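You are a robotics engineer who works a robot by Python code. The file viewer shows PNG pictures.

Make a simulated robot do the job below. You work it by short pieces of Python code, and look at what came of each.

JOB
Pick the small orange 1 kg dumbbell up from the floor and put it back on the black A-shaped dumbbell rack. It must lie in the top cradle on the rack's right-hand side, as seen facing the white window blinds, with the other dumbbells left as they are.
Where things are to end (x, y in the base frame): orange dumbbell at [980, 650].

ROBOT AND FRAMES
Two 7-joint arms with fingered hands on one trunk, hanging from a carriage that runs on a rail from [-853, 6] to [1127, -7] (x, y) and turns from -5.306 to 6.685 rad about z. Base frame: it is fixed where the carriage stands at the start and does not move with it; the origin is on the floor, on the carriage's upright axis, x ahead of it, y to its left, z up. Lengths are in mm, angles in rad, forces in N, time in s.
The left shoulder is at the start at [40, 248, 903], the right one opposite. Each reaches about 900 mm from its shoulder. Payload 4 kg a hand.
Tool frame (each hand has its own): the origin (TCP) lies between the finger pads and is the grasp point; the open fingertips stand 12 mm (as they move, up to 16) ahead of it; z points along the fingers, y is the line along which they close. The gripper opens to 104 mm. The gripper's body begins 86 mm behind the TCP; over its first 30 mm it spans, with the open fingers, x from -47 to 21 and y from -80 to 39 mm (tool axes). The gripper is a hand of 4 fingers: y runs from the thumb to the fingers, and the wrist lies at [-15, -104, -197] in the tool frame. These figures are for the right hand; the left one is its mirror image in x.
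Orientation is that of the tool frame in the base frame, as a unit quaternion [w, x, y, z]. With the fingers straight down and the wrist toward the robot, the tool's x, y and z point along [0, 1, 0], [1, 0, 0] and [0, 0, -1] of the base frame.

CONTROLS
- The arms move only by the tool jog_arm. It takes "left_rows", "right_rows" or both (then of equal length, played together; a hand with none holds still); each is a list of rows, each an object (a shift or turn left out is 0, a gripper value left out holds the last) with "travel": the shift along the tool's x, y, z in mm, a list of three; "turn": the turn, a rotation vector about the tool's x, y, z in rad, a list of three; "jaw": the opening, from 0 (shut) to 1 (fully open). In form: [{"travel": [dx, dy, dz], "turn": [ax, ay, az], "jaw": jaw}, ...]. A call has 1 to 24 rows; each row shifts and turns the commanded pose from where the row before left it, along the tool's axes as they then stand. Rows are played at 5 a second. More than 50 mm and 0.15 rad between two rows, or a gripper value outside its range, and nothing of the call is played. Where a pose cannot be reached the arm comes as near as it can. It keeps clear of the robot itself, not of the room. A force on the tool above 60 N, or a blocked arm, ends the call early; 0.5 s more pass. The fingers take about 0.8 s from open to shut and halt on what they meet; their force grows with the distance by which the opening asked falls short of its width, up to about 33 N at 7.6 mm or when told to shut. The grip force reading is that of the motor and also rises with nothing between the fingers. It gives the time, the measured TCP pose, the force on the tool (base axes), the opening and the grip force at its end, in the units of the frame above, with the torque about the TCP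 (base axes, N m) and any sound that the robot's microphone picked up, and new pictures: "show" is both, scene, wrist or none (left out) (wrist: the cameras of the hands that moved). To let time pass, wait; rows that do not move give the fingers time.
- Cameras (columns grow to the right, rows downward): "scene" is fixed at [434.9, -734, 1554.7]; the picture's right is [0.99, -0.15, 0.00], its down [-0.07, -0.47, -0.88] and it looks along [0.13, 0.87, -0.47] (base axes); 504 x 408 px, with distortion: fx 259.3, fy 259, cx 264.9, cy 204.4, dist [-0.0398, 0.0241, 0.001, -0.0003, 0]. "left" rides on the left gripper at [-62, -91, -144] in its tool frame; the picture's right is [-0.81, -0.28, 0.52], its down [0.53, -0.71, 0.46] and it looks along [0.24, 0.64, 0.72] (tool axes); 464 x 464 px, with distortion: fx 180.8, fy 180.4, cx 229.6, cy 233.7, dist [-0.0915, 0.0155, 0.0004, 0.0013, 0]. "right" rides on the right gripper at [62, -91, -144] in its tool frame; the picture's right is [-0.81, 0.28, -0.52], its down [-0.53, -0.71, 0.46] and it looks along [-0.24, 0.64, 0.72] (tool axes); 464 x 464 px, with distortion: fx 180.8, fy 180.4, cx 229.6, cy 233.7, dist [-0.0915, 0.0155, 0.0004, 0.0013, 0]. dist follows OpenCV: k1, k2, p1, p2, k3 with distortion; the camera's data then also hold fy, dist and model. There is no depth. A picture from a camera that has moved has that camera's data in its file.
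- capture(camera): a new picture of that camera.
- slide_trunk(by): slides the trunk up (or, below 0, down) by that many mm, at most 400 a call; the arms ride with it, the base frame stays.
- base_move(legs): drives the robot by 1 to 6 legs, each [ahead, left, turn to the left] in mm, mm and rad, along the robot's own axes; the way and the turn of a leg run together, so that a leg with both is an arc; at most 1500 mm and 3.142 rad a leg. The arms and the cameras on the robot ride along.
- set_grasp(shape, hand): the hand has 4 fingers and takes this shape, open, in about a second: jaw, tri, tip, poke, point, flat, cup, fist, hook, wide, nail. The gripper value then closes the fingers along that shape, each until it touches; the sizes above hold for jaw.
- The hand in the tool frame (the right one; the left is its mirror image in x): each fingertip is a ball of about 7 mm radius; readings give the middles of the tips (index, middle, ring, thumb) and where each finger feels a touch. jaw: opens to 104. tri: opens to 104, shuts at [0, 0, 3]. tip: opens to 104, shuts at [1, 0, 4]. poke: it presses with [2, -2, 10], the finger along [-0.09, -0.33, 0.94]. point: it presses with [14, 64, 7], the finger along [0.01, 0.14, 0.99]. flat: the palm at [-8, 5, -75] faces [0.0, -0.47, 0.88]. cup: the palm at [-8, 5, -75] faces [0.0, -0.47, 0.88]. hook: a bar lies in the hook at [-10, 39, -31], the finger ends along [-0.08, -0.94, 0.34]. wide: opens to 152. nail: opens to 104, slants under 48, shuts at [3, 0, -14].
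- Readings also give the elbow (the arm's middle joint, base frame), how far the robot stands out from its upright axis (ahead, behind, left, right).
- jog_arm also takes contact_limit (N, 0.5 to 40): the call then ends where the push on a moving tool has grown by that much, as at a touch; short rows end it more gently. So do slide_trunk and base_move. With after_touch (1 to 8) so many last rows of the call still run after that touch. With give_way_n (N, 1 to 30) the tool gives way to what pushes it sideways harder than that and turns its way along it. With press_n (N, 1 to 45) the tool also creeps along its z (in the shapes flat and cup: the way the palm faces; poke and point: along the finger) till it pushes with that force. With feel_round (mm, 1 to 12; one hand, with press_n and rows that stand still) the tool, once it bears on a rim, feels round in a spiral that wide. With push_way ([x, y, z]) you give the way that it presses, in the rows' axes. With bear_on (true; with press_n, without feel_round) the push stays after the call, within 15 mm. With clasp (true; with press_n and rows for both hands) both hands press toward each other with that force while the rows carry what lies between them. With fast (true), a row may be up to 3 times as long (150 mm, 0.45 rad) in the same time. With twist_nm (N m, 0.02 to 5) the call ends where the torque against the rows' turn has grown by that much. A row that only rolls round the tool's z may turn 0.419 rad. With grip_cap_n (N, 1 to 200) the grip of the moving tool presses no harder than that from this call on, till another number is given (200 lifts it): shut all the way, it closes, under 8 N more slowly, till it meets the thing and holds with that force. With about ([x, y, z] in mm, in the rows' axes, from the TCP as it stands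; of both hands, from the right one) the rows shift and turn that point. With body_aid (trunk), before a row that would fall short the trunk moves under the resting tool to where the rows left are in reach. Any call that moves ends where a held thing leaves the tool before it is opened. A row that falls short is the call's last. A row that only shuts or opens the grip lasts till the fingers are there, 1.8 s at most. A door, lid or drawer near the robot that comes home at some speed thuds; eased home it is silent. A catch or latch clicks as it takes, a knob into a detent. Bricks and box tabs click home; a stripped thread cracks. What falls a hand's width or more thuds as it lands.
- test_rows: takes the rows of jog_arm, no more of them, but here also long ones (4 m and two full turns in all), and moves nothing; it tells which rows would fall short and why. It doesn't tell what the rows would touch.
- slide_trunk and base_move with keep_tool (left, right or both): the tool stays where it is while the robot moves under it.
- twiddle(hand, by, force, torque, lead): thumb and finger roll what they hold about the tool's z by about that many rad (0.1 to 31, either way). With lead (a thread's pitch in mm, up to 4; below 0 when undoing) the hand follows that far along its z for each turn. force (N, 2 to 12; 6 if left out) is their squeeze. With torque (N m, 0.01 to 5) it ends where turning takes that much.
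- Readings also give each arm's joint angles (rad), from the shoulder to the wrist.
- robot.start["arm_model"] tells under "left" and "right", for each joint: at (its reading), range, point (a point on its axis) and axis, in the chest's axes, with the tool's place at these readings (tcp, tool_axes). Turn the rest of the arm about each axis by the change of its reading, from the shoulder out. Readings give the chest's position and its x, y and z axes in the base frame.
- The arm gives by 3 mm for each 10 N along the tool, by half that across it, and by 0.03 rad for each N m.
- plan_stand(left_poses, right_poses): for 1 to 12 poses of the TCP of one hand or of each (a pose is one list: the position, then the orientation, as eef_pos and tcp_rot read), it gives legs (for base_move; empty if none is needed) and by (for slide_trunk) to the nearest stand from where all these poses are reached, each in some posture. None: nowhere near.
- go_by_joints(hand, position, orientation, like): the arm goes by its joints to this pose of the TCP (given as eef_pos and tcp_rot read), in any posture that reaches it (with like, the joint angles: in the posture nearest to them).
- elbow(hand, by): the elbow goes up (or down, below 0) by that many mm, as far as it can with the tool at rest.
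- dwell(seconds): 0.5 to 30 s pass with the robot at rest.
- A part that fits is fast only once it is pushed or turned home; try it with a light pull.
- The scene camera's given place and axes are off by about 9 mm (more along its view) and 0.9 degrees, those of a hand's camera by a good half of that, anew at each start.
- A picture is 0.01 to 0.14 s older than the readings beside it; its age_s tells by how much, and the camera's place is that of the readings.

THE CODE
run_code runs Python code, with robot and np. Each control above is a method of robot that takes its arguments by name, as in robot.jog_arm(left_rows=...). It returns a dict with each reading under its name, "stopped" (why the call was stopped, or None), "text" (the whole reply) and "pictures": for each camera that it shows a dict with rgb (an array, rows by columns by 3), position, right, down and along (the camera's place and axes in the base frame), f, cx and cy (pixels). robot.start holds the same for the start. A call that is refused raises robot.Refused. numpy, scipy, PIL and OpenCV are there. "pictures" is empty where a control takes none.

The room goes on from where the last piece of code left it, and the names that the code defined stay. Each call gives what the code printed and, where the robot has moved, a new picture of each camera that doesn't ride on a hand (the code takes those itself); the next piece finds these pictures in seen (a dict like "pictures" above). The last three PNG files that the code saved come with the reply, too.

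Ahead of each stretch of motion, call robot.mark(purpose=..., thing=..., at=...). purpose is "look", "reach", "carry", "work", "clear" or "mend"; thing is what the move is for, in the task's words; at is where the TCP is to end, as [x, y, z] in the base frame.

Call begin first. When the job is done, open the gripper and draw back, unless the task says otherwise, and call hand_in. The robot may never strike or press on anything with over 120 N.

Request:
begin()

```text
The code runs in /workdir/runs/start0.
time: 0.0
left_eef_pos: [297.7, 350.3, 234.0]
left_tcp_rot: [0.0, 0.707, 0.707, 0.0]
left_ft_force: [0.1, 0.7, 0.3]
left_torque: [0.02, 0.0, -0.01]
left_width: 103.7
left_finger_force: 0.0
left_shape: jaw
left_fingertips: [[-5.8, 57.5, 2.8], [10.8, 59.2, 3.4], [27.4, 60.3, 0.5], [0.0, -58.9, 2.3]]
left_joint angles: [-0.548, 0.55, -0.182, 1.623, 0.058, -0.37, 0.522]
left_elbow: [-81.8, 412.7, 649.6]
right_eef_pos: [518.7, 79.8, 981.1]
right_tcp_rot: [0.0, 0.707, 0.707, 0.0]
right_ft_force: [0.5, 0.0, -0.4]
right_torque: [0.01, -0.03, -0.05]
right_width: 103.8
right_finger_force: 0.0
right_shape: jaw
right_fingertips: [[6.4, 58.0, 2.8], [-11.7, 60.1, 3.1], [-28.0, 58.8, 0.7], [-0.2, -57.9, 2.0]]
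right_joint angles: [2.087, 0.117, -1.422, 1.381, -1.723, 1.676, -1.897]
right_elbow: [325.5, -255.9, 1068.8]
trunk travel left (down, up): [-25.0, 738.0]
robot x, y, heading: [1.3, -0.1, 0.002]
stands out: [595.0, 159.0, 486.0, 324.0]
chest position: [-0.0, 0.3, 903.7]
chest axes: [[1.0, 0.0, 0.0], [0.0, 1.0, 0.0], [0.0, 0.0, 1.0]]
at 0 s; pictures: scene
```

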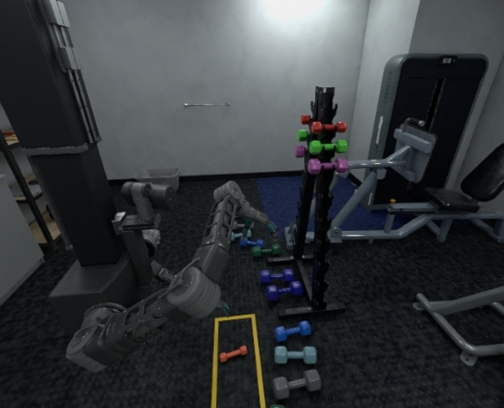

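```python
from PIL import Image
import cv2, json
print(robot.start.keys())
for k,v in robot.start.items():
    if k not in('pictures',): print(k, v)
pics={}
for c in ['scene','left','right']:
    r=robot.capture(camera=c)
    p=r['pictures'][c]
    pics[c]=p
    print(c,{k:v for k,v in p.items() if k!='rgb'})
    Image.fromarray(p['rgb']).resize((p['rgb'].shape[1]*3 if c=='scene' else 928, p['rgb'].shape[0]*3 if c=='scene' else 928),Image.LANCZOS).save(f'{c}0.png')
```

```text
dict_keys(['stopped', 'text', 'time', 'left_eef_pos', 'left_tcp_rot', 'left_ft_force', 'left_torque', 'left_width', 'left_finger_force', 'left_shape', 'left_fingertips', 'left_joint angles', 'left_elbow', 'right_eef_pos', 'right_tcp_rot', 'right_ft_force', 'right_torque', 'right_width', 'right_finger_force', 'right_shape', 'right_fingertips', 'right_joint angles', 'right_elbow', 'trunk travel left (down, up)', 'robot x, y, heading', 'stands out', 'chest position', 'chest axes', 'pictures', 'arm_model'])
stopped None
text time: 0.0
left_eef_pos: [297.7, 350.3, 234.0]
left_tcp_rot: [0.0, 0.707, 0.707, 0.0]
left_ft_force: [0.1, 0.7, 0.3]
left_torque: [0.02, 0.0, -0.01]
left_width: 103.7
left_finger_force: 0.0
left_shape: jaw
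left_fingertips: [[-5.8, 57.5, 2.8], [10.8, 59.2, 3.4], [27.4, 60.3, 0.5], [0.0, -58.9, 2.3]]
left_joint angles: [-0.548, 0.55, -0.182, 1.623, 0.058, -0.37, 0.522]
left_elbow: [-81.8, 412.7, 649.6]
right_eef_pos: [518.7, 79.8, 981.1]
right_tcp_rot: [0.0, 0.707, 0.707, 0.0]
right_ft_force: [0.5, 0.0, -0.4]
right_torque: [0.01, -0.03, -0.05]
right_width: 103.8
right_finger_force: 0.0
right_shape: jaw
right_fingertips: [[6.4, 58.0, 2.8], [-11.7, 60.1, 3.1], [-28.0, 58.8, 0.7], [-0.2, -57.9, 2.0]]
right_joint angles: [2.087, 0.117, -1.422, 1.381, -1.723, 1.676, -1.897]
right_elbow: [325.5, -255.9, 1068.8]
trunk travel left (down, up): [-25.0, 738.0]
robot x, y, heading: [1.3, -0.1, 0.002]
stands out: [595.0, 159.0, 486.0, 324.0]
chest position: [-0.0, 0.3, 903.7]
chest axes: [[1.0, 0.0, 0.0], [0.0, 1.0, 0.0], [0.0, 0.0, 1.0]]
time 0.0
left_eef_pos [297.7, 350.3, 234.0]
left_tcp_rot [0.0, 0.707, 0.707, 0.0]
left_ft_force [0.1, 0.7, 0.3]
left_torque [0.02, 0.0, -0.01]
left_width 103.7
left_finger_force 0.0
left_shape jaw
left_fingertips [[-5.8, 57.5, 2.8], [10.8, 59.2, 3.4], [27.4, 60.3, 0.5], [0.0, -58.9, 2.3]]
left_joint angles [-0.548, 0.55, -0.182, 1.623, 0.058, -0.37, 0.522]
left_elbow [-81.8, 412.7, 649.6]
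right_eef_pos [518.7, 79.8, 981.1]
right_tcp_rot [0.0, 0.707, 0.707, 0.0]
right_ft_force [0.5, 0.0, -0.4]
right_torque [0.01, -0.03, -0.05]
right_width 103.8
right_finger_force 0.0
right_shape jaw
right_fingertips [[6.4, 58.0, 2.8], [-11.7, 60.1, 3.1], [-28.0, 58.8, 0.7], [-0.2, -57.9, 2.0]]
right_joint angles [2.087, 0.117, -1.422, 1.381, -1.723, 1.676, -1.897]
right_elbow [325.5, -255.9, 1068.8]
trunk travel left (down, up) [-25.0, 738.0]
robot x, y, heading [1.3, -0.1, 0.002]
stands out [595.0, 159.0, 486.0, 324.0]
chest position [-0.0, 0.3, 903.7]
chest axes [[1.0, 0.0, 0.0], [0.0, 1.0, 0.0], [0.0, 0.0, 1.0]]
arm_model {'left': {'at': [-0.54873, 0.54995, -0.18151, 1.62228, 0.05829, -0.37088, 0.52168], 'range': [[-1.15192, 2.96706], [-0.40143, 2.56563], [-2.56563, 2.56563], [0.03491, 2.51327], [-2.86234, 2.86234], [-2.00713, 2.00713], [-3.00197, 3.00197]], 'point': [[40.0, 176.5, 0.0], [40.0, 248.3, 0.0], [-3.3, 299.1, -70.8], [-80.0, 413.1, -254.2], [-1.1, 408.6, -340.0], [192.9, 365.5, -472.7], [226.0, 365.5, -516.6]], 'axis': [[0.0, -1.0, 0.0], [0.8532, 0.0, -0.5216], [0.4447, -0.5227, 0.7274], [-0.4222, -0.8385, -0.3445], [-0.8118, 0.1806, 0.5553], [-0.398, -0.867, -0.2999], [-0.6018, 0.0, 0.7986]], 'slides': [False, False, False, False, False, False, False], 'tcp': [297.4, 350.5, -670.0], 'tool_axes': [[0.0, 1.0, 0.0], [1.0, 0.0, 0.0], [0.0, 0.0, -1.0]]}, 'right': {'at': [2.08654, 0.11764, -1.42209, 1.38021, -1.72299, 1.67587, -1.897], 'range': [[-1.15192, 2.96706], [-0.40143, 2.56563], [-2.56563, 2.56563], [0.03491, 2.51327], [-2.86234, 2.86234], [-2.00713, 2.00713], [-3.00197, 3.00197]], 'point': [[40.0, -176.5, 0.0], [40.0, -248.3, 0.0], [124.1, -259.7, 47.7], [321.2, -256.2, 164.7], [368.6, -159.5, 209.4], [414.3, 65.7, 275.2], [447.3, 65.8, 231.3]], 'axis':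 [[0.0, -1.0, 0.0], [0.4932, 0.0, -0.8699], [0.8639, -0.1174, 0.4898], [-0.5029, -0.1471, 0.8518], [0.1911, 0.9421, 0.2755], [-0.757, 0.3201, -0.5697], [0.6014, 0.0003, -0.799]], 'slides': [False, False, False, False, False, False, False], 'tcp': [518.6, 80.8, 77.9], 'tool_axes': [[-0.0004, 1.0, 0.0001], [1.0, 0.0004, -0.0005], [-0.0005, 0.0001, -1.0]]}}
scene {'position': array([ 434.9, -734. , 1554.7]), 'right': array([ 0.9886, -0.1504,  0.    ]), 'down': array([-0.0712, -0.4679, -0.8809]), 'along': array([ 0.1325,  0.8709, -0.4733]), 'f': 259.3, 'cx': 264.9, 'cy': 204.4, 'fy': 259.0, 'dist': array([-0.0398,  0.0241,  0.001 , -0.0003,  0.    ]), 'model': 'radial', 'age_s': 0.063}
left {'position': array([205. , 288.1, 376.3]), 'right': array([-0.2751, -0.8106, -0.5169]), 'down': array([-0.7135,  0.5326, -0.4553]), 'along': array([ 0.6444,  0.2435, -0.7249]), 'f': 180.8, 'cx': 229.6, 'cy': 233.7, 'fy': 180.4, 'dist': array([-0.0915,  0.0155,  0.0004,  0.0013,  0.    ]), 'model': 'radial', 'age_s': 0.016}
right {'position': array([ 427.5,  143.1, 1124.4]), 'right': array([ 0.2755, -0.8113,  0.5155]), 'down': array([-0.7152, -0.5313, -0.4541]), 'along': array([ 0.6423, -0.2436, -0.7267]), 'f': 180.8, 'cx': 229.6, 'cy': 233.7, 'fy': 180.4, 'dist': array([-0.0915,  0.0155,  0.0004,  0.0013,  0.    ]), 'model': 'radial', 'age_s': 0.039}
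at 0 s; pictures: scene0.png, left0.png, right0.png
```

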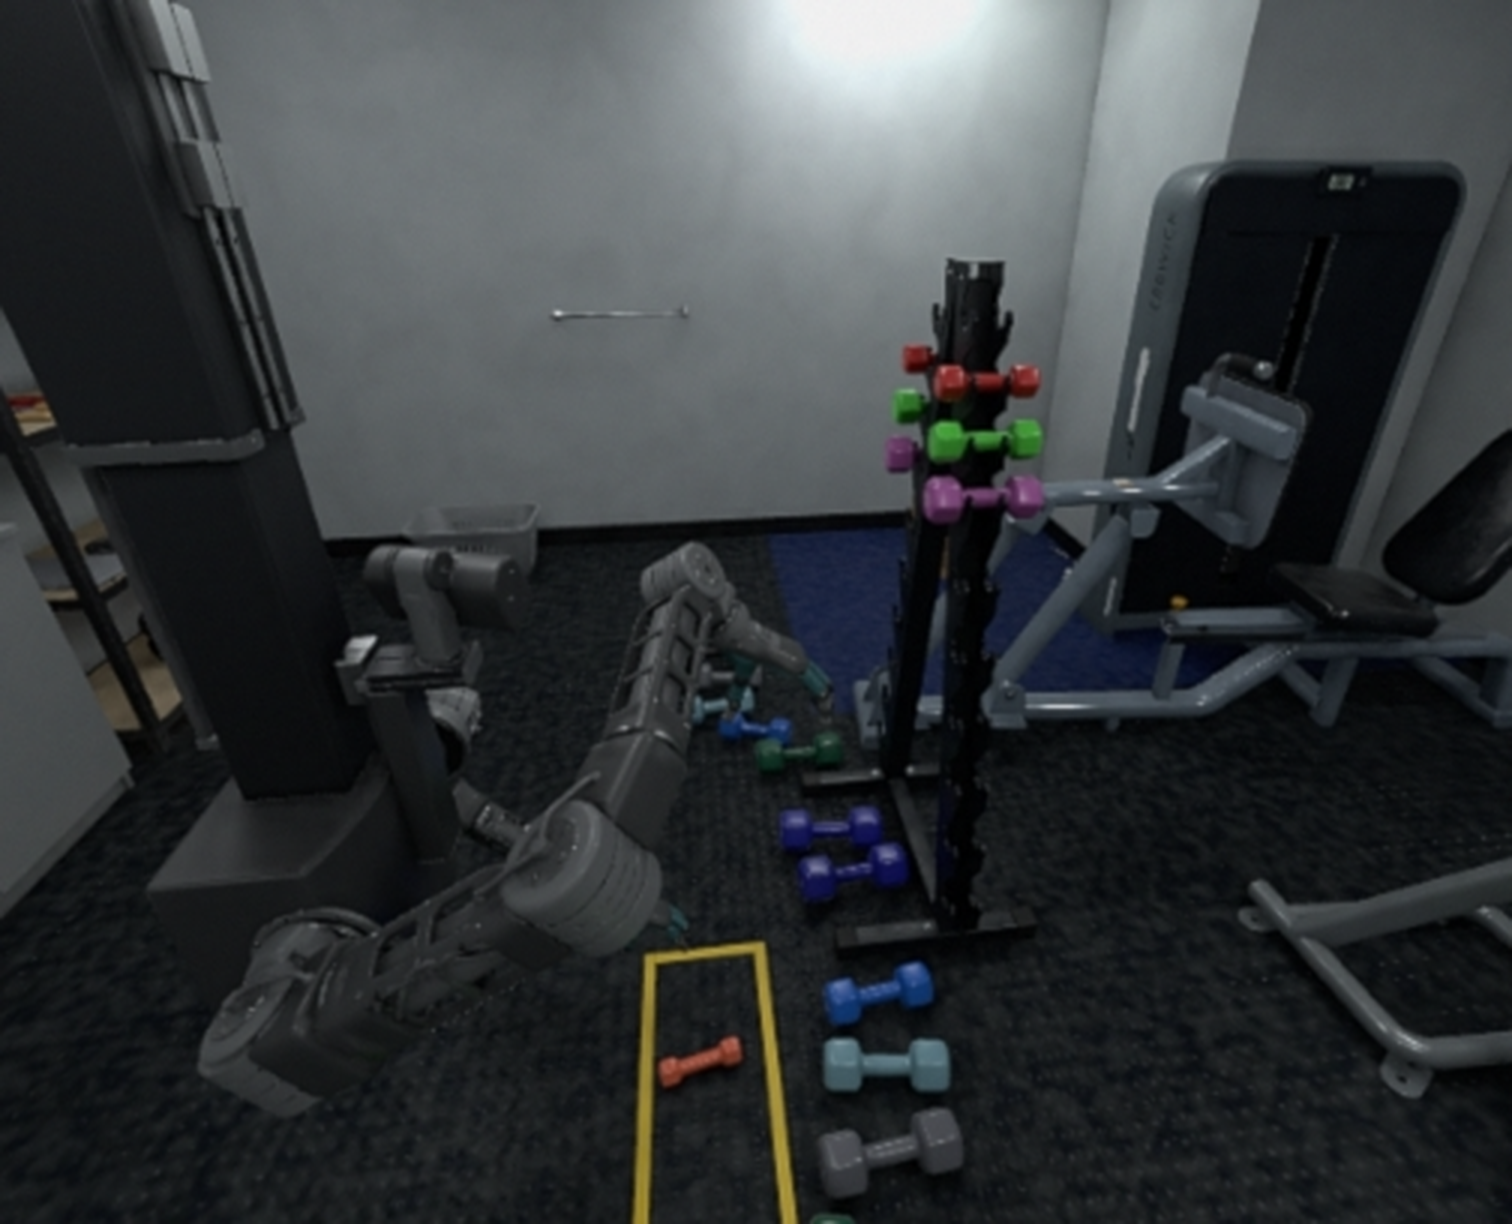

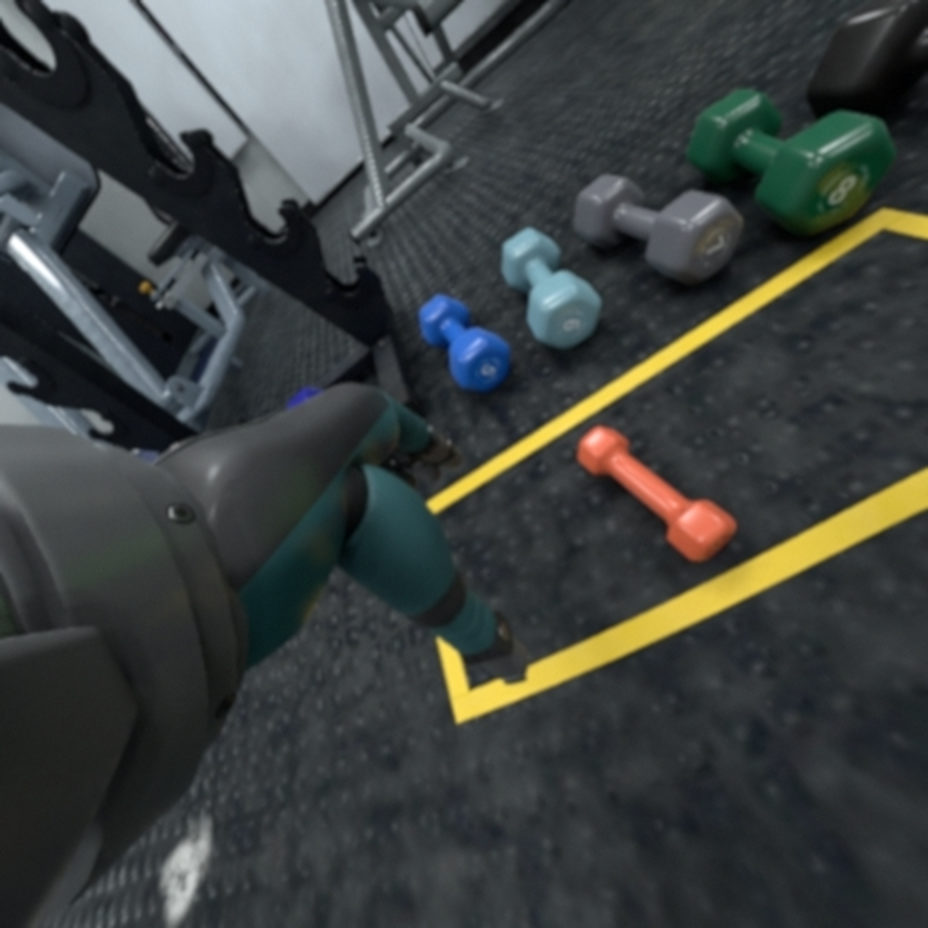

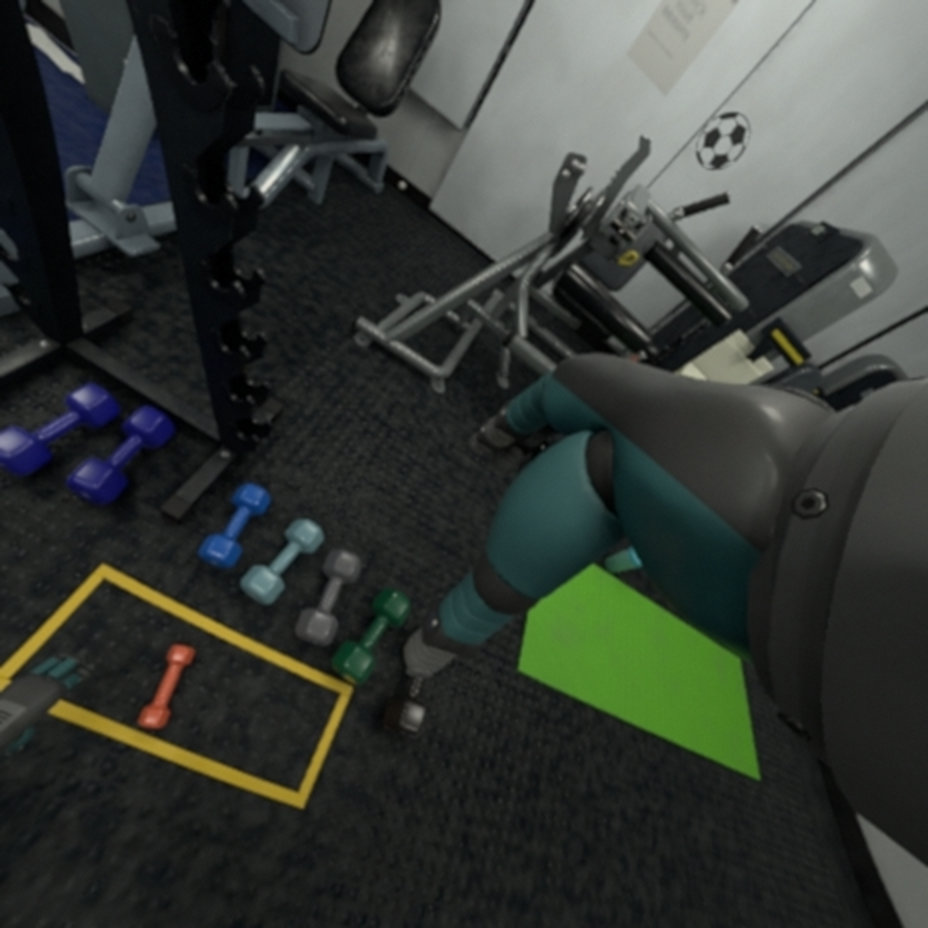

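```python
from scipy.spatial.transform import Rotation as Rot
np.set_printoptions(precision=3,suppress=True)
def KD(p): return np.array([[p['f'],0,p['cx']],[0,p['fy'],p['cy']],[0,0,1.]]), np.array(p['dist'],float)
def RM(p):
    M=np.array([p['right'],p['down'],p['along']],float)
    u,s,vt=np.linalg.svd(M); return u@vt
def ray(p,uv):
    K,D=KD(p)
    n=cv2.undistortPointsIter(np.array([[uv]],float),K,D,None,None,(cv2.TERM_CRITERIA_COUNT|cv2.TERM_CRITERIA_EPS,100,1e-9))[0,0]
    d=RM(p).T@np.array([n[0],n[1],1]); return np.array(p['position'],float), d/np.linalg.norm(d)
def onz(p,uv,z):
    o,d=ray(p,uv); return o+d*(z-o[2])/d[2]
def onax(p,uv,ax,v):
    o,d=ray(p,uv); return o+d*(v-o[ax])/d[ax]
def proj(p,X):
    K,D=KD(p); X=np.atleast_2d(np.array(X,float))
    c=(X-p['position'])@RM(p).T
    uv,_=cv2.projectPoints(c.reshape(-1,1,3),np.zeros(3),np.zeros(3),K,D)
    return uv.reshape(-1,2)
def tri(obs):
    A=np.zeros((3,3));b=np.zeros(3);rs=[]
    for p,uv in obs:
        o,d=ray(p,uv);M=np.eye(3)-np.outer(d,d);A+=M;b+=M@o;rs.append((o,M))
    X=np.linalg.solve(A,b)
    return X,[round(float(np.linalg.norm(M@(X-o))),1) for o,M in rs]
def crop(p,box,s,name,gam=1.0,grid=10,pts=None):
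    from PIL import ImageDraw
    im=p['rgb'] if isinstance(p,dict) else p
    x0,y0,x1,y1=box
    a=(255*(im[y0:y1,x0:x1]/255.)**gam).astype(np.uint8)
    I=Image.fromarray(a).resize(((x1-x0)*s,(y1-y0)*s),Image.BICUBIC)
    d=ImageDraw.Draw(I)
    if grid:
        for x in range((x0//grid+1)*grid,x1,grid):
            X=(x-x0+.5)*s; d.line([X,0,X,8],fill=(255,255,0)); d.text((X+2,8),str(x),fill=(255,255,0))
        for y in range((y0//grid+1)*grid,y1,grid):
            Y=(y-y0+.5)*s; d.line([0,Y,8,Y],fill=(255,255,0)); d.text((10,Y-5),str(y),fill=(255,255,0))
    if pts is not None:
        for u,v in pts:
            X=(u-x0+.5)*s;Y=(v-y0+.5)*s
            d.ellipse([X-2,Y-2,X+2,Y+2],outline=(0,255,255))
    I.save(name)
S=pics['scene'];L=pics['left'];Rr=pics['right']
crop(S,(285,75,365,185),10,'a.png',gam=0.55)
crop(S,(205,330,260,375),14,'b.png')
crop(L,(275,200,385,295),9,'c.png')
print(tri([(S,(223,357)),(L,(350.5,265)),(Rr,(76.5,358))]))
print(tri([(S,(243,350)),(L,(301,225)),(Rr,(90,328))]))
for z in [1100,1200,1300,1400]: print(proj(S,[980,650,z]))
```

```text
(array([313.198, 222.082,   7.998]), [11.4, 7.8, 6.9])
(array([438.489, 248.154,   7.398]), [9.1, 4.1, 7.5])
[[322.129 155.013]]
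[[323.923 137.766]]
[[325.816 119.426]]
[[327.819  99.897]]
at 0 s; pictures: a.png, b.png, c.png
```

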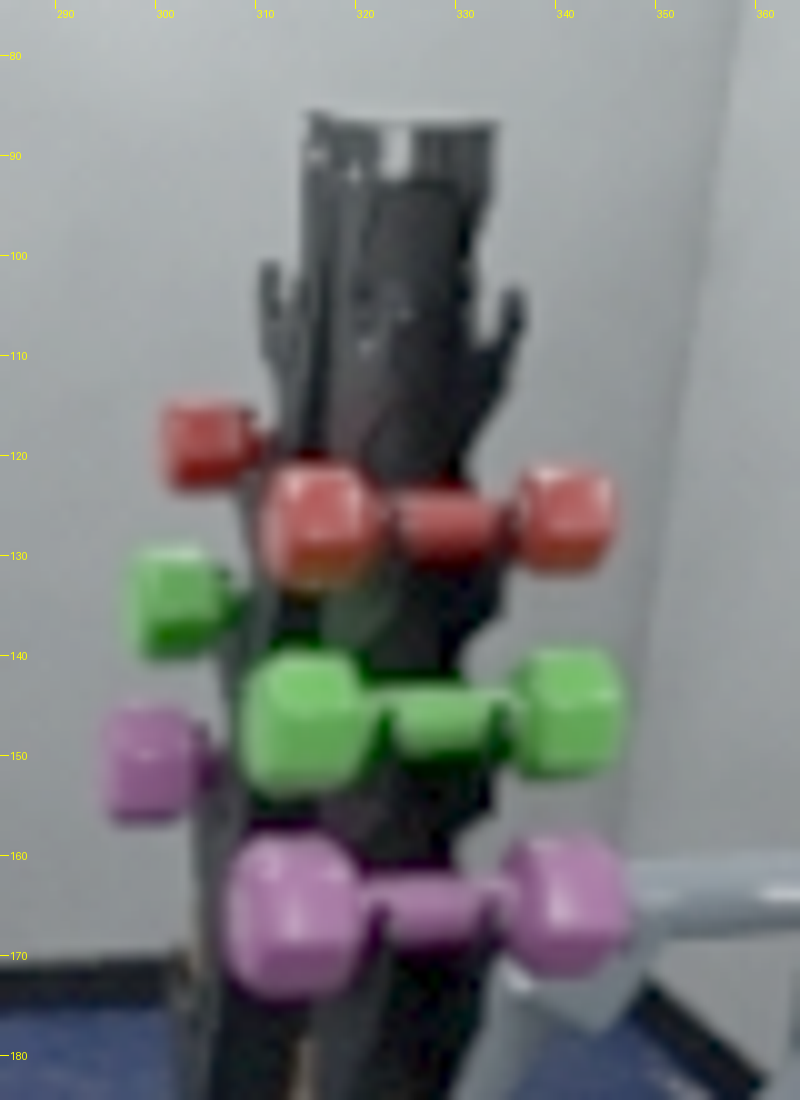

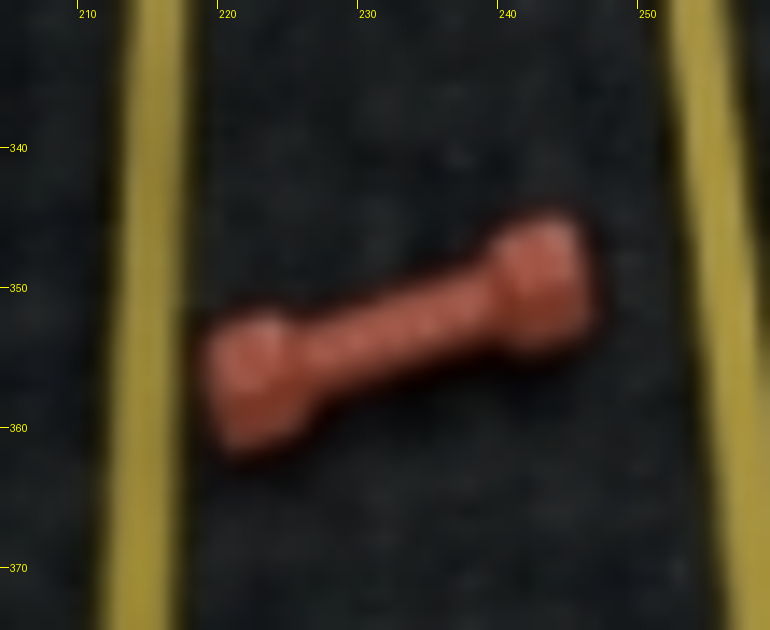

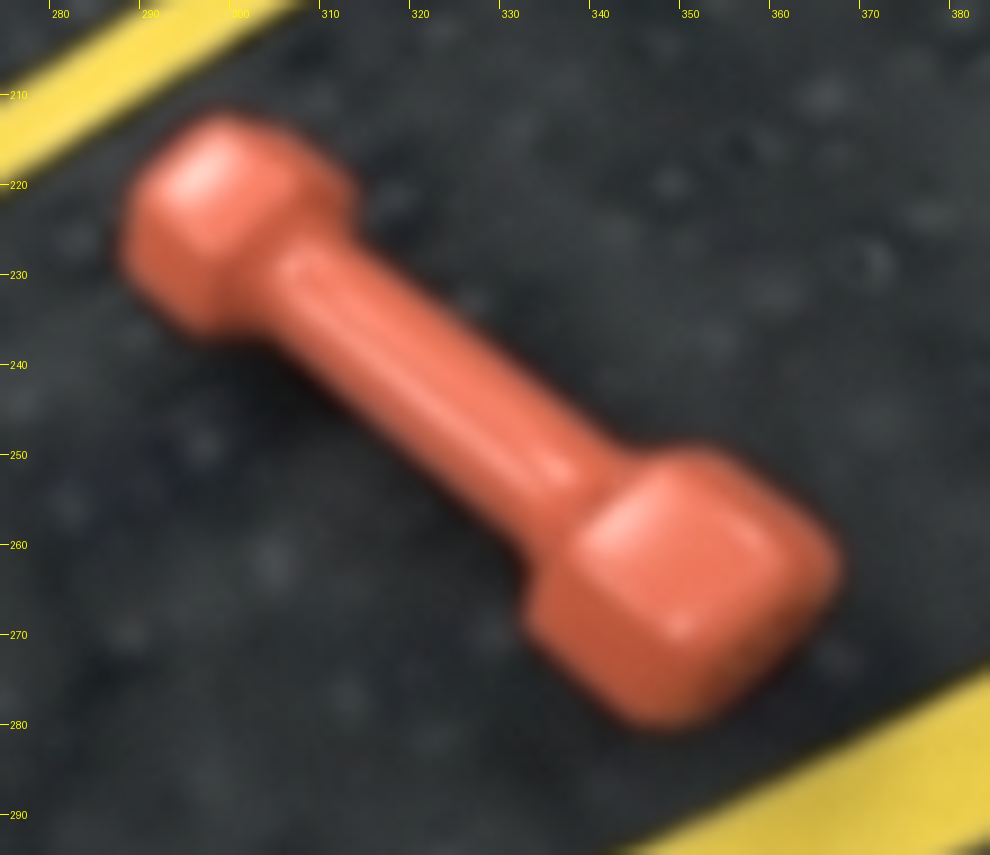

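```python
for uv in [(279,312),(344,306),(267,260),(313,257),(320,307),(298,258)]:
    print(uv,onz(S,uv,30))
crop(S,(250,170,370,330),7,'a.png',gam=0.5)
crop(Rr,(0,0,170,280),4,'b.png',gam=0.5,grid=20)
crop(L,(0,0,230,230),4,'c.png',gam=0.5,grid=20)
for y in [560,600,630,650,680]:
    print(y,[onax(S,uv,1,y) for uv in [(316,127),(341,126.3),(328.5,126.8),(328,146.3),(327.5,165.5),(336,104)]])
```

```text
(279, 312) [719.268 475.561  30.   ]
(344, 306) [1193.029  453.552   30.   ]
(267, 260) [ 723.048 1035.732   30.   ]
(313, 257) [1140.234 1012.841   30.   ]
(320, 307) [1018.687  472.382   30.   ]
(298, 258) [1002.566 1020.267   30.   ]
560 [array([ 896.008,  560.   , 1279.913]), array([1031.287,  560.   , 1280.053]), array([ 963.204,  560.   , 1279.191]), array([ 972.402,  560.   , 1176.462]), array([ 982.2  ,  560.   , 1067.922]), array([ 989.526,  560.   , 1390.362])]
600 [array([ 910.262,  600.   , 1271.419]), array([1049.722,  600.   , 1271.563]), array([ 979.535,  600.   , 1270.675]), array([ 989.017,  600.   , 1164.77 ]), array([ 999.118,  600.   , 1052.874]), array([1006.671,  600.   , 1385.282])]
630 [array([ 920.952,  630.   , 1265.048]), array([1063.549,  630.   , 1265.196]), array([ 991.783,  630.   , 1264.288]), array([1001.479,  630.   , 1156.001]), array([1011.806,  630.   , 1041.589]), array([1019.529,  630.   , 1381.472])]
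650 [array([ 928.079,  650.   , 1260.801]), array([1072.767,  650.   , 1260.951]), array([ 999.949,  650.   , 1260.029]), array([1009.786,  650.   , 1150.155]), array([1020.265,  650.   , 1034.065]), array([1028.102,  650.   , 1378.932])]
680 [array([ 938.769,  680.   , 1254.43 ]), array([1086.593,  680.   , 1254.584]), array([1012.197,  680.   , 1253.642]), array([1022.248,  680.   , 1141.386]), array([1032.954,  680.   , 1022.78 ]), array([1040.96 ,  680.   , 1375.122])]
at 0 s; pictures: a.png, b.png, c.png
```

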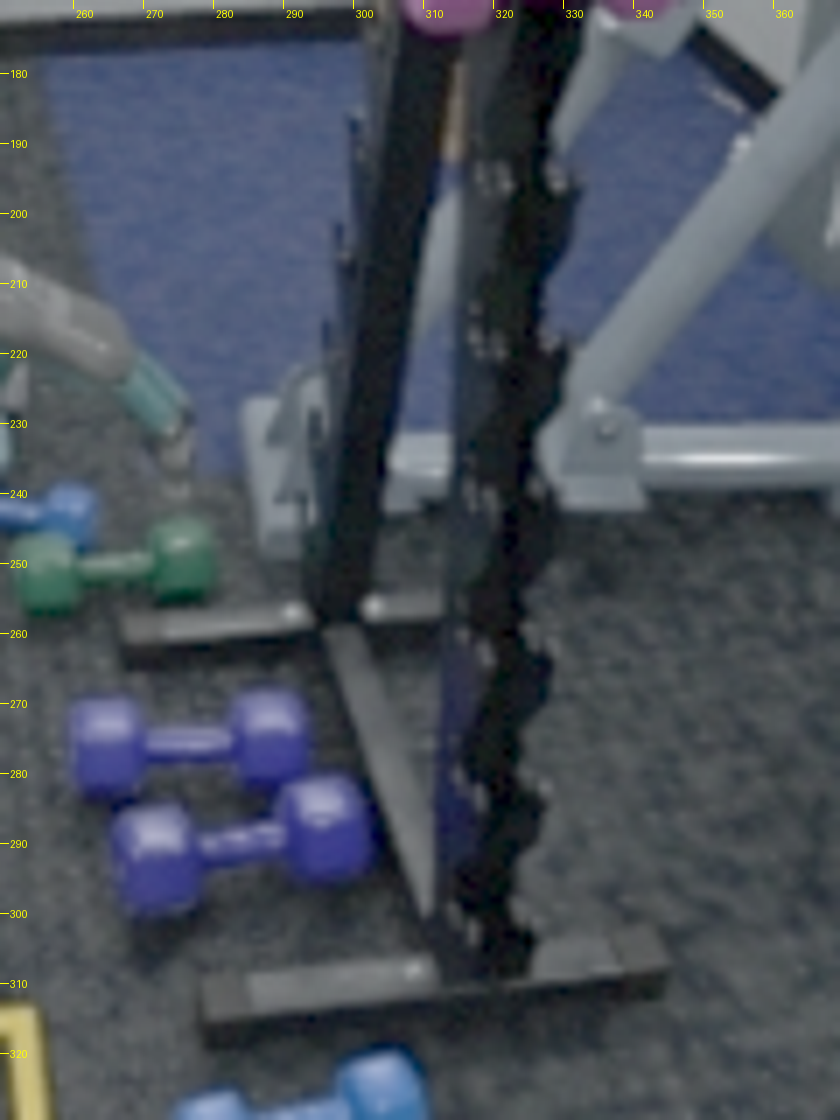

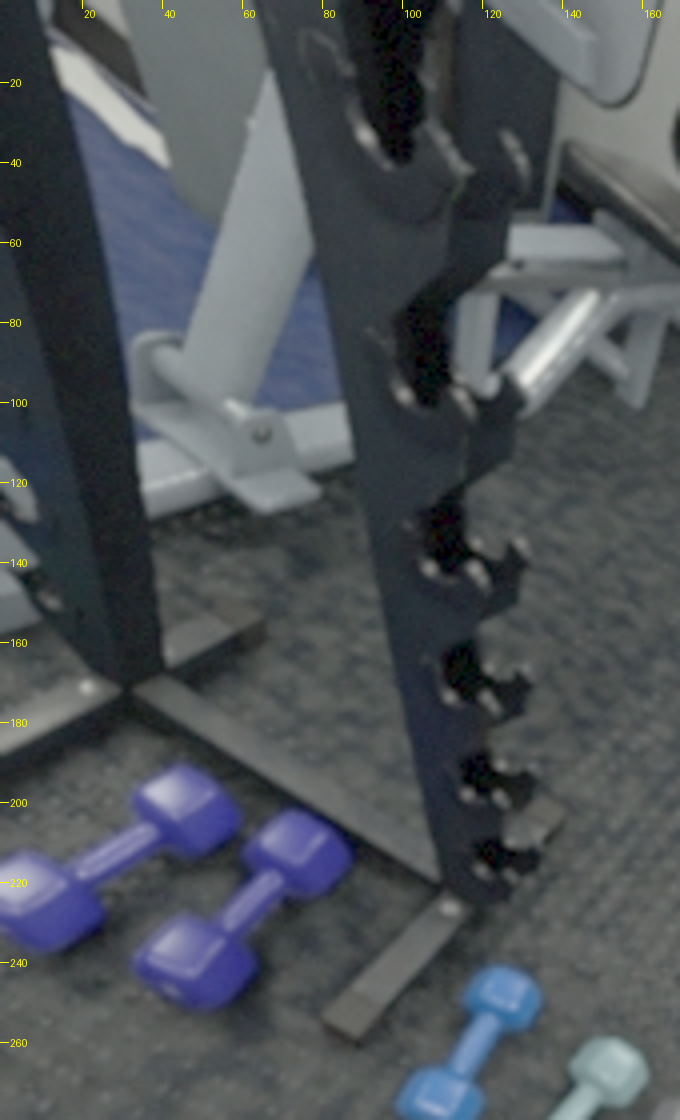

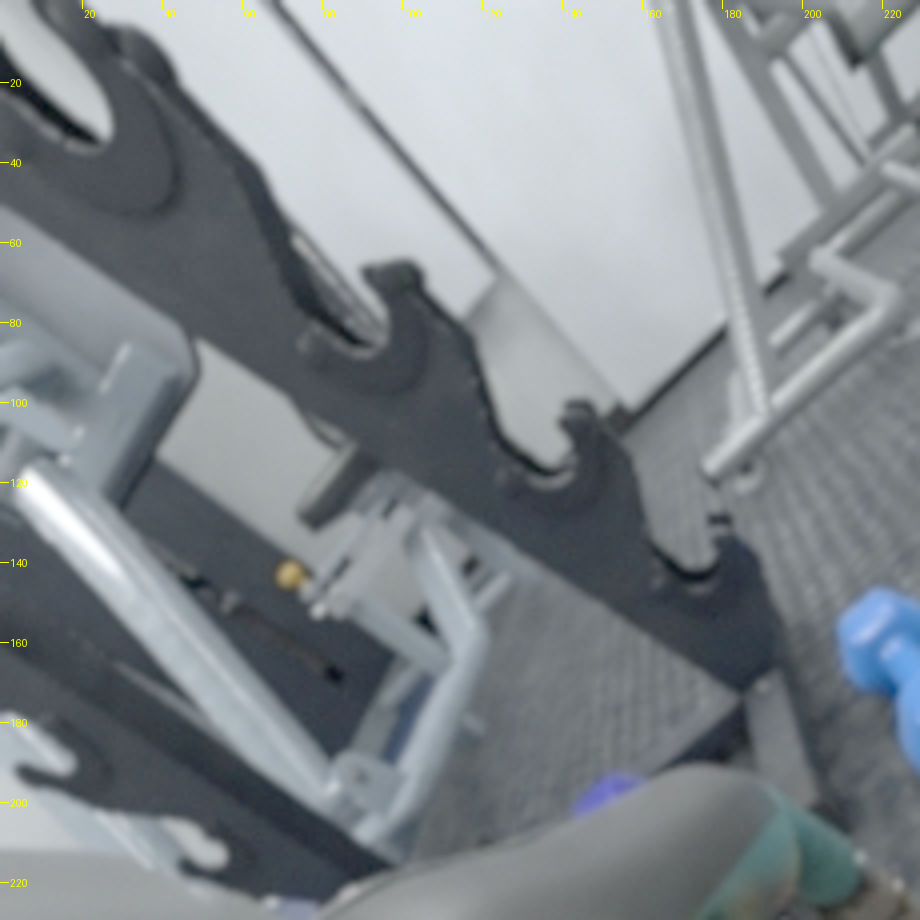

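```python
def rect(p,O,U,V,nu,nv,s,name,gam=0.6,grid=50,lab=None):
    # plane picture: origin O (top-left), U right, V down (unit), nu,nv mm, s px/mm
    from PIL import ImageDraw
    us=np.arange(int(nu*s))/s; vs=np.arange(int(nv*s))/s
    uu,vv=np.meshgrid(us,vs)
    O=np.array(O,float);U=np.array(U,float);V=np.array(V,float)
    X=O+uu[...,None]*U+vv[...,None]*V
    uv=proj(p,X.reshape(-1,3)).reshape(uu.shape+(2,)).astype(np.float32)
    im=cv2.remap(p['rgb'],uv[...,0],uv[...,1],cv2.INTER_CUBIC)
    I=Image.fromarray((255*(im/255.)**gam).astype(np.uint8)); d=ImageDraw.Draw(I)
    iu=np.argmax(abs(U));iv=np.argmax(abs(V))
    for a in np.arange(0,nu,grid):
        d.line([a*s,0,a*s,nv*s],fill=(255,255,0),width=1); d.text((a*s+2,2),'%d'%round((O+a*U)[iu]),fill=(255,255,0))
    for a in np.arange(0,nv,grid):
        d.line([0,a*s,nu*s,a*s],fill=(255,255,0),width=1); d.text((2,a*s+2),'%d'%round((O+a*V)[iv]),fill=(255,255,0))
    if name: I.save(name)
    return I
for z in (18,21,24):
    a=onz(L,(350.5,264.5),z); b=onz(L,(301,224.7),z); print(z,a,b,(a+b)/2,np.linalg.norm(a-b),np.degrees(np.arctan2(*(b-a)[[1,0]])))
rect(L,(260,320,21),(1,0,0),(0,-1,0),240,160,4,'a.png',gam=1,grid=20)
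rect(L,(950,700,750),(0,-1,0),(0,0,-1),400,750,1.4,'b.png',gam=0.5,grid=50)
# rack points from two cameras
print(tri([(S,(309.5,308)),(Rr,(112,226.5))]))
print(tri([(S,(291,257)),(Rr,(21.5,171))]))
print(tri([(S,(281.5,313.5)),(Rr,(85,255))]))
print(tri([(S,(254.5,314.5)),(Rr,(52.5,285))]))
for n,(p,uv) in dict(S=(S,(254,315)),R=(Rr,(52.5,285))).items(): print(n,onz(p,uv,0))
for n,(p,uv) in dict(S=(S,(216.5,320)),L=(L,(234,353))).items(): print(n,onz(p,uv,0))
for n,(p,uv) in dict(R=(Rr,(173,345)),L=(L,(442,110))).items(): print(n,onz(p,uv,0))
```

```text
18 [305.104 218.49   18.   ] [429.93 245.61  18.  ] [367.517 232.05   18.   ] 127.73836300224764 12.257725286024815
21 [304.266 219.073  21.   ] [428.047 245.966  21.   ] [366.156 232.519  21.   ] 126.66882605274519 12.25772528602481
24 [303.428 219.656  24.   ] [426.164 246.322  24.   ] [364.796 232.989  24.   ] 125.59928910324263 12.257725286024813
(array([945.701, 493.311,   4.677]), [4.2, 4.2])
(array([ 967.926, 1130.185,  -45.229]), [0.9, 0.9])
(array([737.121, 506.411, -32.674]), [9.2, 9.2])
(array([537.027, 519.587, -20.303]), [13.2, 13.2])
S [544.809 501.02    0.   ]
R [522.048 512.222   0.   ]
S [282.362 498.467   0.   ]
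L [257.49  499.343   0.   ]
R [ 513.092 -159.664    0.   ]
L [ 501.724 -160.538    0.   ]
at 0 s; pictures: a.png, b.png
```

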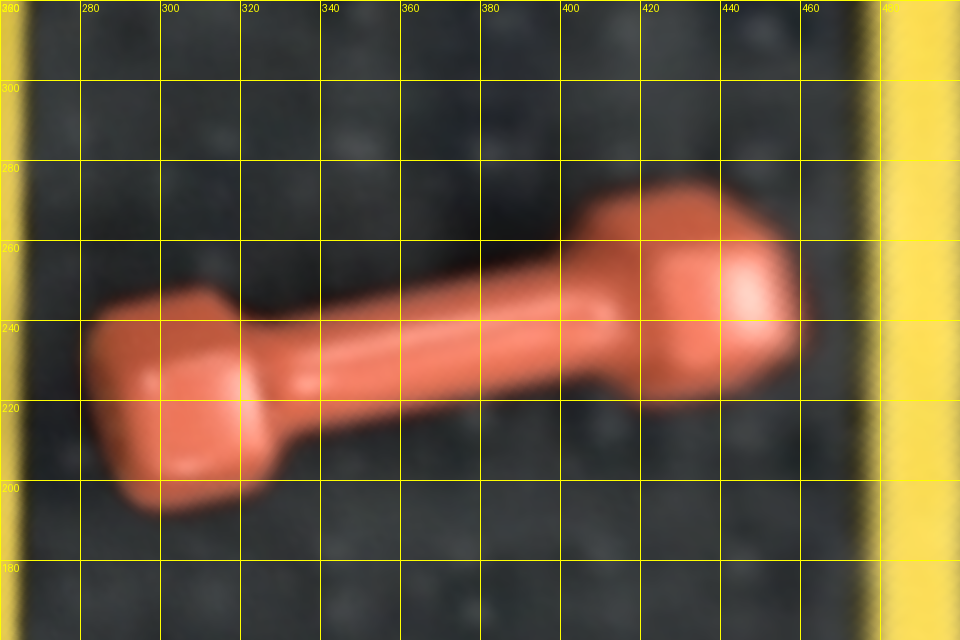

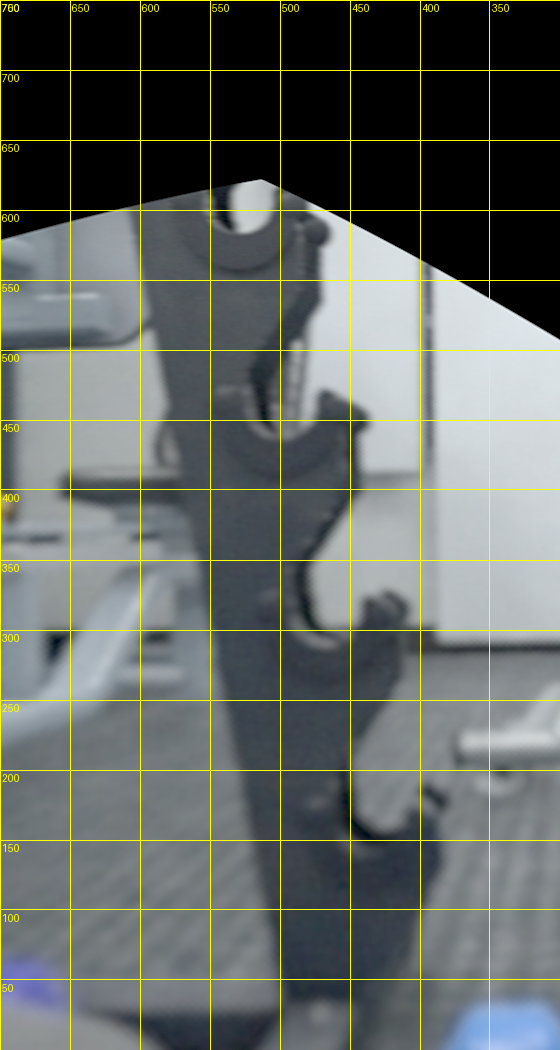

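```python
def quat(R):
    q=Rot.from_matrix(R).as_quat(); return [float(q[3]),float(q[0]),float(q[1]),float(q[2])]
def mat(q): return Rot.from_quat([q[1],q[2],q[3],q[0]]).as_matrix()
def toolR(yaw,theta):
    # yaw: direction of tool y (horizontal part) ; theta: tool z below the horizontal (90 = down)
    a=np.radians(yaw);t=np.radians(theta)
    h=np.array([np.cos(a),np.sin(a),0]);up=np.array([0,0,1.])
    z=h*np.cos(t)-up*np.sin(t); y=h*np.sin(t)+up*np.cos(t)
    return np.column_stack([np.cross(y,z),y,z])
def pose(p,R): return [float(v) for v in p]+quat(R)
for yaw in (-77.8,102.2):
  for th in (90,80,100):
    r=robot.plan_stand(left_poses=[pose([366,232,20],toolR(yaw,th)),pose([366,232,100],toolR(yaw,th))])
    print(yaw,th,r['text'])
for th in (15,30,45):
    r=robot.plan_stand(left_poses=[pose([980,650,1360],toolR(90,th)),pose([980,550,1420],toolR(90,th))])
    print(th,r['text'])
```

```text
-77.8 90 legs: None
by: None
-77.8 80 legs: None
by: None
-77.8 100 legs: None
by: None
102.2 90 legs: None
by: None
102.2 80 legs: None
by: None
102.2 100 legs: None
by: None
15 legs: [[456.3, -3.0, 0.0]]
by: 200.0
30 legs: [[450.0, -2.9, 0.0]]
by: 300.0
45 legs: [[450.0, -2.9, 0.0]]
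by: 400.0
at 0 s; pictures: scene
```

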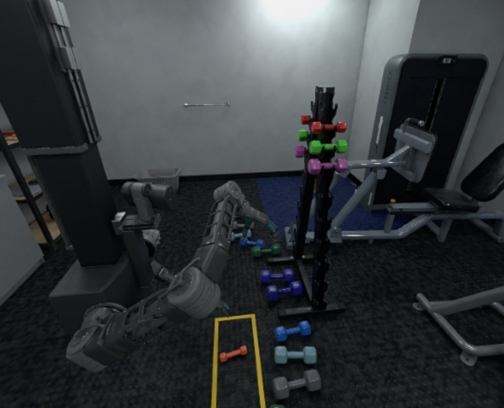

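```python
from scipy.optimize import least_squares
AM=robot.start['arm_model']
def fk(q,side='left',full=False):
    m=AM[side]; R=np.eye(3); t=np.zeros(3); pts=[]
    for i in range(7):
        p=np.array(m['point'][i]); a=np.array(m['axis'][i]); a=a/np.linalg.norm(a)
        pts.append(R@p+t)
        Ri=Rot.from_rotvec(a*(q[i]-m['at'][i])).as_matrix()
        t=R@(p-Ri@p)+t; R=R@Ri
    P=R@np.array(m['tcp'])+t; T=R@np.array(m['tool_axes']).T
    return (P,T,np.array(pts)) if full else (P,T)
def Rz(a): return Rot.from_rotvec([0,0,a]).as_matrix()
def ik(P,T,base,q0,side='left',w=0.0):
    # base=(x,y,z,heading) of chest
    B=Rz(base[3]); Pc=B.T@(np.array(P,float)-np.array(base[:3])); Tc=B.T@T
    rg=np.array(AM[side]['range'])
    q0=np.clip(q0,rg[:,0]+.021,rg[:,1]-.021)
    def f(q):
        p,t=fk(q,side); return np.r_[p-Pc,200*Rot.from_matrix(t@Tc.T).as_rotvec(),(w+1e-3)*(q-q0)]
    s=least_squares(f,q0,bounds=(rg[:,0]+.02,rg[:,1]-.02))
    return s.x,np.linalg.norm(s.fun[:3]),np.linalg.norm(s.fun[3:6])/200
q0=np.array(AM['left']['at'])
for e in (0.035,0.1,0.2,0.3,0.4,0.5,0.6,0.8,1.0,1.62):
    q=q0.copy();q[3]=e
    P,T,pts=fk(q,full=True); print(e,np.linalg.norm(pts[5]-pts[1]), np.linalg.norm(pts[6]-pts[1]))
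P,T,pts=fk(q0,full=True); print((pts-P)@T)
for yaw in (-77.8,102.2):
  for th in (90,80,70,60):
    out=[]
    for bx in (150,250,300,350,400):
        q,ep,er=ik([366,232,20],toolR(yaw,th),(bx,0,879,0),q0)
        out.append((bx,round(ep,1),round(er,3),round(q[3],2)))
    print(yaw,th,out)
```

```text
0.035 676.84149148922 728.6687409210924
0.1 678.1003272050112 730.4544468308941
0.2 678.6405227493897 731.7129961956412
0.3 677.4871519068627 731.1645546361938
0.4 674.6431112452565 728.8105423936154
0.5 670.1155436730315 724.6570571014075
0.6 663.9158215464936 718.7148644187782
0.8 646.5663795356287 701.5306563577116
1.0 622.7690909489938 677.4366428932368
1.62 510.95915124445236 561.9625325217122
[[-174.  -257.4 -670. ]
 [-102.2 -257.4 -670. ]
 [ -51.4 -300.7 -599.2]
 [  62.6 -377.4 -415.8]
 [  58.1 -298.5 -330. ]
 [  15.  -104.5 -197.3]
 [  15.   -71.4 -153.4]]
-77.8 90 [(150, np.float64(6.9), np.float64(0.023), np.float64(0.18)), (250, np.float64(0.0), np.float64(0.0), np.float64(0.48)), (300, np.float64(0.0), np.float64(0.0), np.float64(0.54)), (350, np.float64(0.0), np.float64(0.0), np.float64(0.53)), (400, np.float64(0.0), np.float64(0.0), np.float64(0.45))]
-77.8 80 [(150, np.float64(20.8), np.float64(0.079), np.float64(0.18)), (250, np.float64(10.7), np.float64(0.042), np.float64(0.18)), (300, np.float64(9.0), np.float64(0.036), np.float64(0.18)), (350, np.float64(9.6), np.float64(0.038), np.float64(0.18)), (400, np.float64(12.3), np.float64(0.049), np.float64(0.18))]
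-77.8 70 [(150, np.float64(35.4), np.float64(0.15), np.float64(0.18)), (250, np.float64(26.7), np.float64(0.117), np.float64(0.18)), (300, np.float64(25.4), np.float64(0.112), np.float64(0.18)), (350, np.float64(26.0), np.float64(0.115), np.float64(0.18)), (400, np.float64(28.6), np.float64(0.127), np.float64(0.18))]
-77.8 60 [(150, np.float64(50.4), np.float64(0.231), np.float64(0.18)), (250, np.float64(42.7), np.float64(0.201), np.float64(0.18)), (300, np.float64(41.5), np.float64(0.197), np.float64(0.18)), (350, np.float64(42.2), np.float64(0.201), np.float64(0.18)), (400, np.float64(44.7), np.float64(0.213), np.float64(0.18))]
102.2 90 [(150, np.float64(12.4), np.float64(0.043), np.float64(0.18)), (250, np.float64(0.0), np.float64(0.0), np.float64(0.28)), (300, np.float64(0.0), np.float64(0.0), np.float64(0.43)), (350, np.float64(0.0), np.float64(0.0), np.float64(0.44)), (400, np.float64(3.0), np.float64(0.017), np.float64(0.48))]
102.2 80 [(150, np.float64(27.7), np.float64(0.111), np.float64(0.18)), (250, np.float64(15.9), np.float64(0.065), np.float64(0.18)), (300, np.float64(13.2), np.float64(0.056), np.float64(0.23)), (350, np.float64(13.3), np.float64(0.062), np.float64(0.33)), (400, np.float64(15.9), np.float64(0.082), np.float64(0.41))]
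102.2 70 [(150, np.float64(43.1), np.float64(0.19), np.float64(0.18)), (250, np.float64(32.2), np.float64(0.145), np.float64(0.18)), (300, np.float64(29.5), np.float64(0.135), np.float64(0.22)), (350, np.float64(29.0), np.float64(0.14), np.float64(0.3)), (400, np.float64(30.7), np.float64(0.157), np.float64(0.36))]
102.2 60 [(150, np.float64(58.5), np.float64(0.277), np.float64(0.18)), (250, np.float64(48.3), np.float64(0.233), np.float64(0.18)), (300, np.float64(45.7), np.float64(0.223), np.float64(0.22)), (350, np.float64(44.9), np.float64(0.225), np.float64(0.28)), (400, np.float64(46.1), np.float64(0.24), np.float64(0.33))]
at 0 s; pictures: none, as the robot has not moved
```

```python
for yaw in (-77.8,102.2):
  for th in (90,100,110):
    for z in (20,30,40,60):
        r=robot.plan_stand(left_poses=[pose([366,232,z],toolR(yaw,th))])
        print(yaw,th,z,r['text'].replace('\n',' '))
def rows_to(P0,R0,P1,R1,n=1,jaw=None):
    rows=[];rv=Rot.from_matrix(R0.T@R1).as_rotvec();Rc=R0
    for i in range(n):
        row={'travel':(Rc.T@(np.array(P1,float)-P0)/n).tolist(),'turn':(rv/n).tolist()}
        if jaw is not None: row['jaw']=jaw
        rows.append(row); Rc=Rc@Rot.from_rotvec(rv/n).as_matrix()
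    return rows
P0=np.array(robot.start['left_eef_pos']);R0=mat(robot.start['left_tcp_rot'])
for th in (90,100):
  for z in (20,45):
    r=robot.test_rows(left_rows=rows_to(P0,R0,[66,232,z],toolR(-77.8,th),8)); print(th,z,r['text'])
```

```text
-77.8 90 20 legs: None by: None
-77.8 90 30 legs: None by: None
-77.8 90 40 legs: None by: None
-77.8 90 60 legs: None by: None
-77.8 100 20 legs: None by: None
-77.8 100 30 legs: None by: None
-77.8 100 40 legs: None by: None
-77.8 100 60 legs: [[231.4, -1.5, 0.0]] by: 0.0
-77.8 110 20 legs: None by: None
-77.8 110 30 legs: None by: None
-77.8 110 40 legs: [[306.4, -2.0, 0.0]] by: 0.0
-77.8 110 60 legs: [[231.4, -1.5, 0.0]] by: 0.0
102.2 90 20 legs: None by: None
102.2 90 30 legs: None by: None
102.2 90 40 legs: None by: None
102.2 90 60 legs: None by: None
102.2 100 20 legs: None by: None
102.2 100 30 legs: None by: None
102.2 100 40 legs: None by: None
102.2 100 60 legs: [[231.4, -1.5, 0.0]] by: 0.0
102.2 110 20 legs: None by: None
102.2 110 30 legs: None by: None
102.2 110 40 legs: [[306.4, -2.0, 0.0]] by: 0.0
102.2 110 60 legs: [[231.4, -1.5, 0.0]] by: 0.0
90 20 left hand would fall short: row 8 (row 8: the arm is stretched; short by 21.0 mm and 0.087 rad; no clear posture reaches the last pose from here; with body_aid the robot looks for a place from which the rows are in reach)
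left fingertips at the last pose, as now bent (base frame): [[72.0, 174.0, 16.0], [89.0, 177.0, 15.0], [106.0, 179.0, 19.0], [53.0, 290.0, 17.0]]
90 45 every row is in reach
left fingertips at the last pose, as now bent (base frame): [[72.0, 174.0, 41.0], [89.0, 177.0, 40.0], [106.0, 179.0, 44.0], [53.0, 290.0, 42.0]]
100 20 every row is in reach
left fingertips at the last pose, as now bent (base frame): [[72.0, 176.0, 6.0], [89.0, 178.0, 5.0], [106.0, 180.0, 8.0], [53.0, 289.0, 27.0]]
100 45 every row is in reach
left fingertips at the last pose, as now bent (base frame): [[72.0, 176.0, 31.0], [89.0, 178.0, 30.0], [106.0, 180.0, 33.0], [53.0, 289.0, 52.0]]
at 0 s; pictures: scene
```

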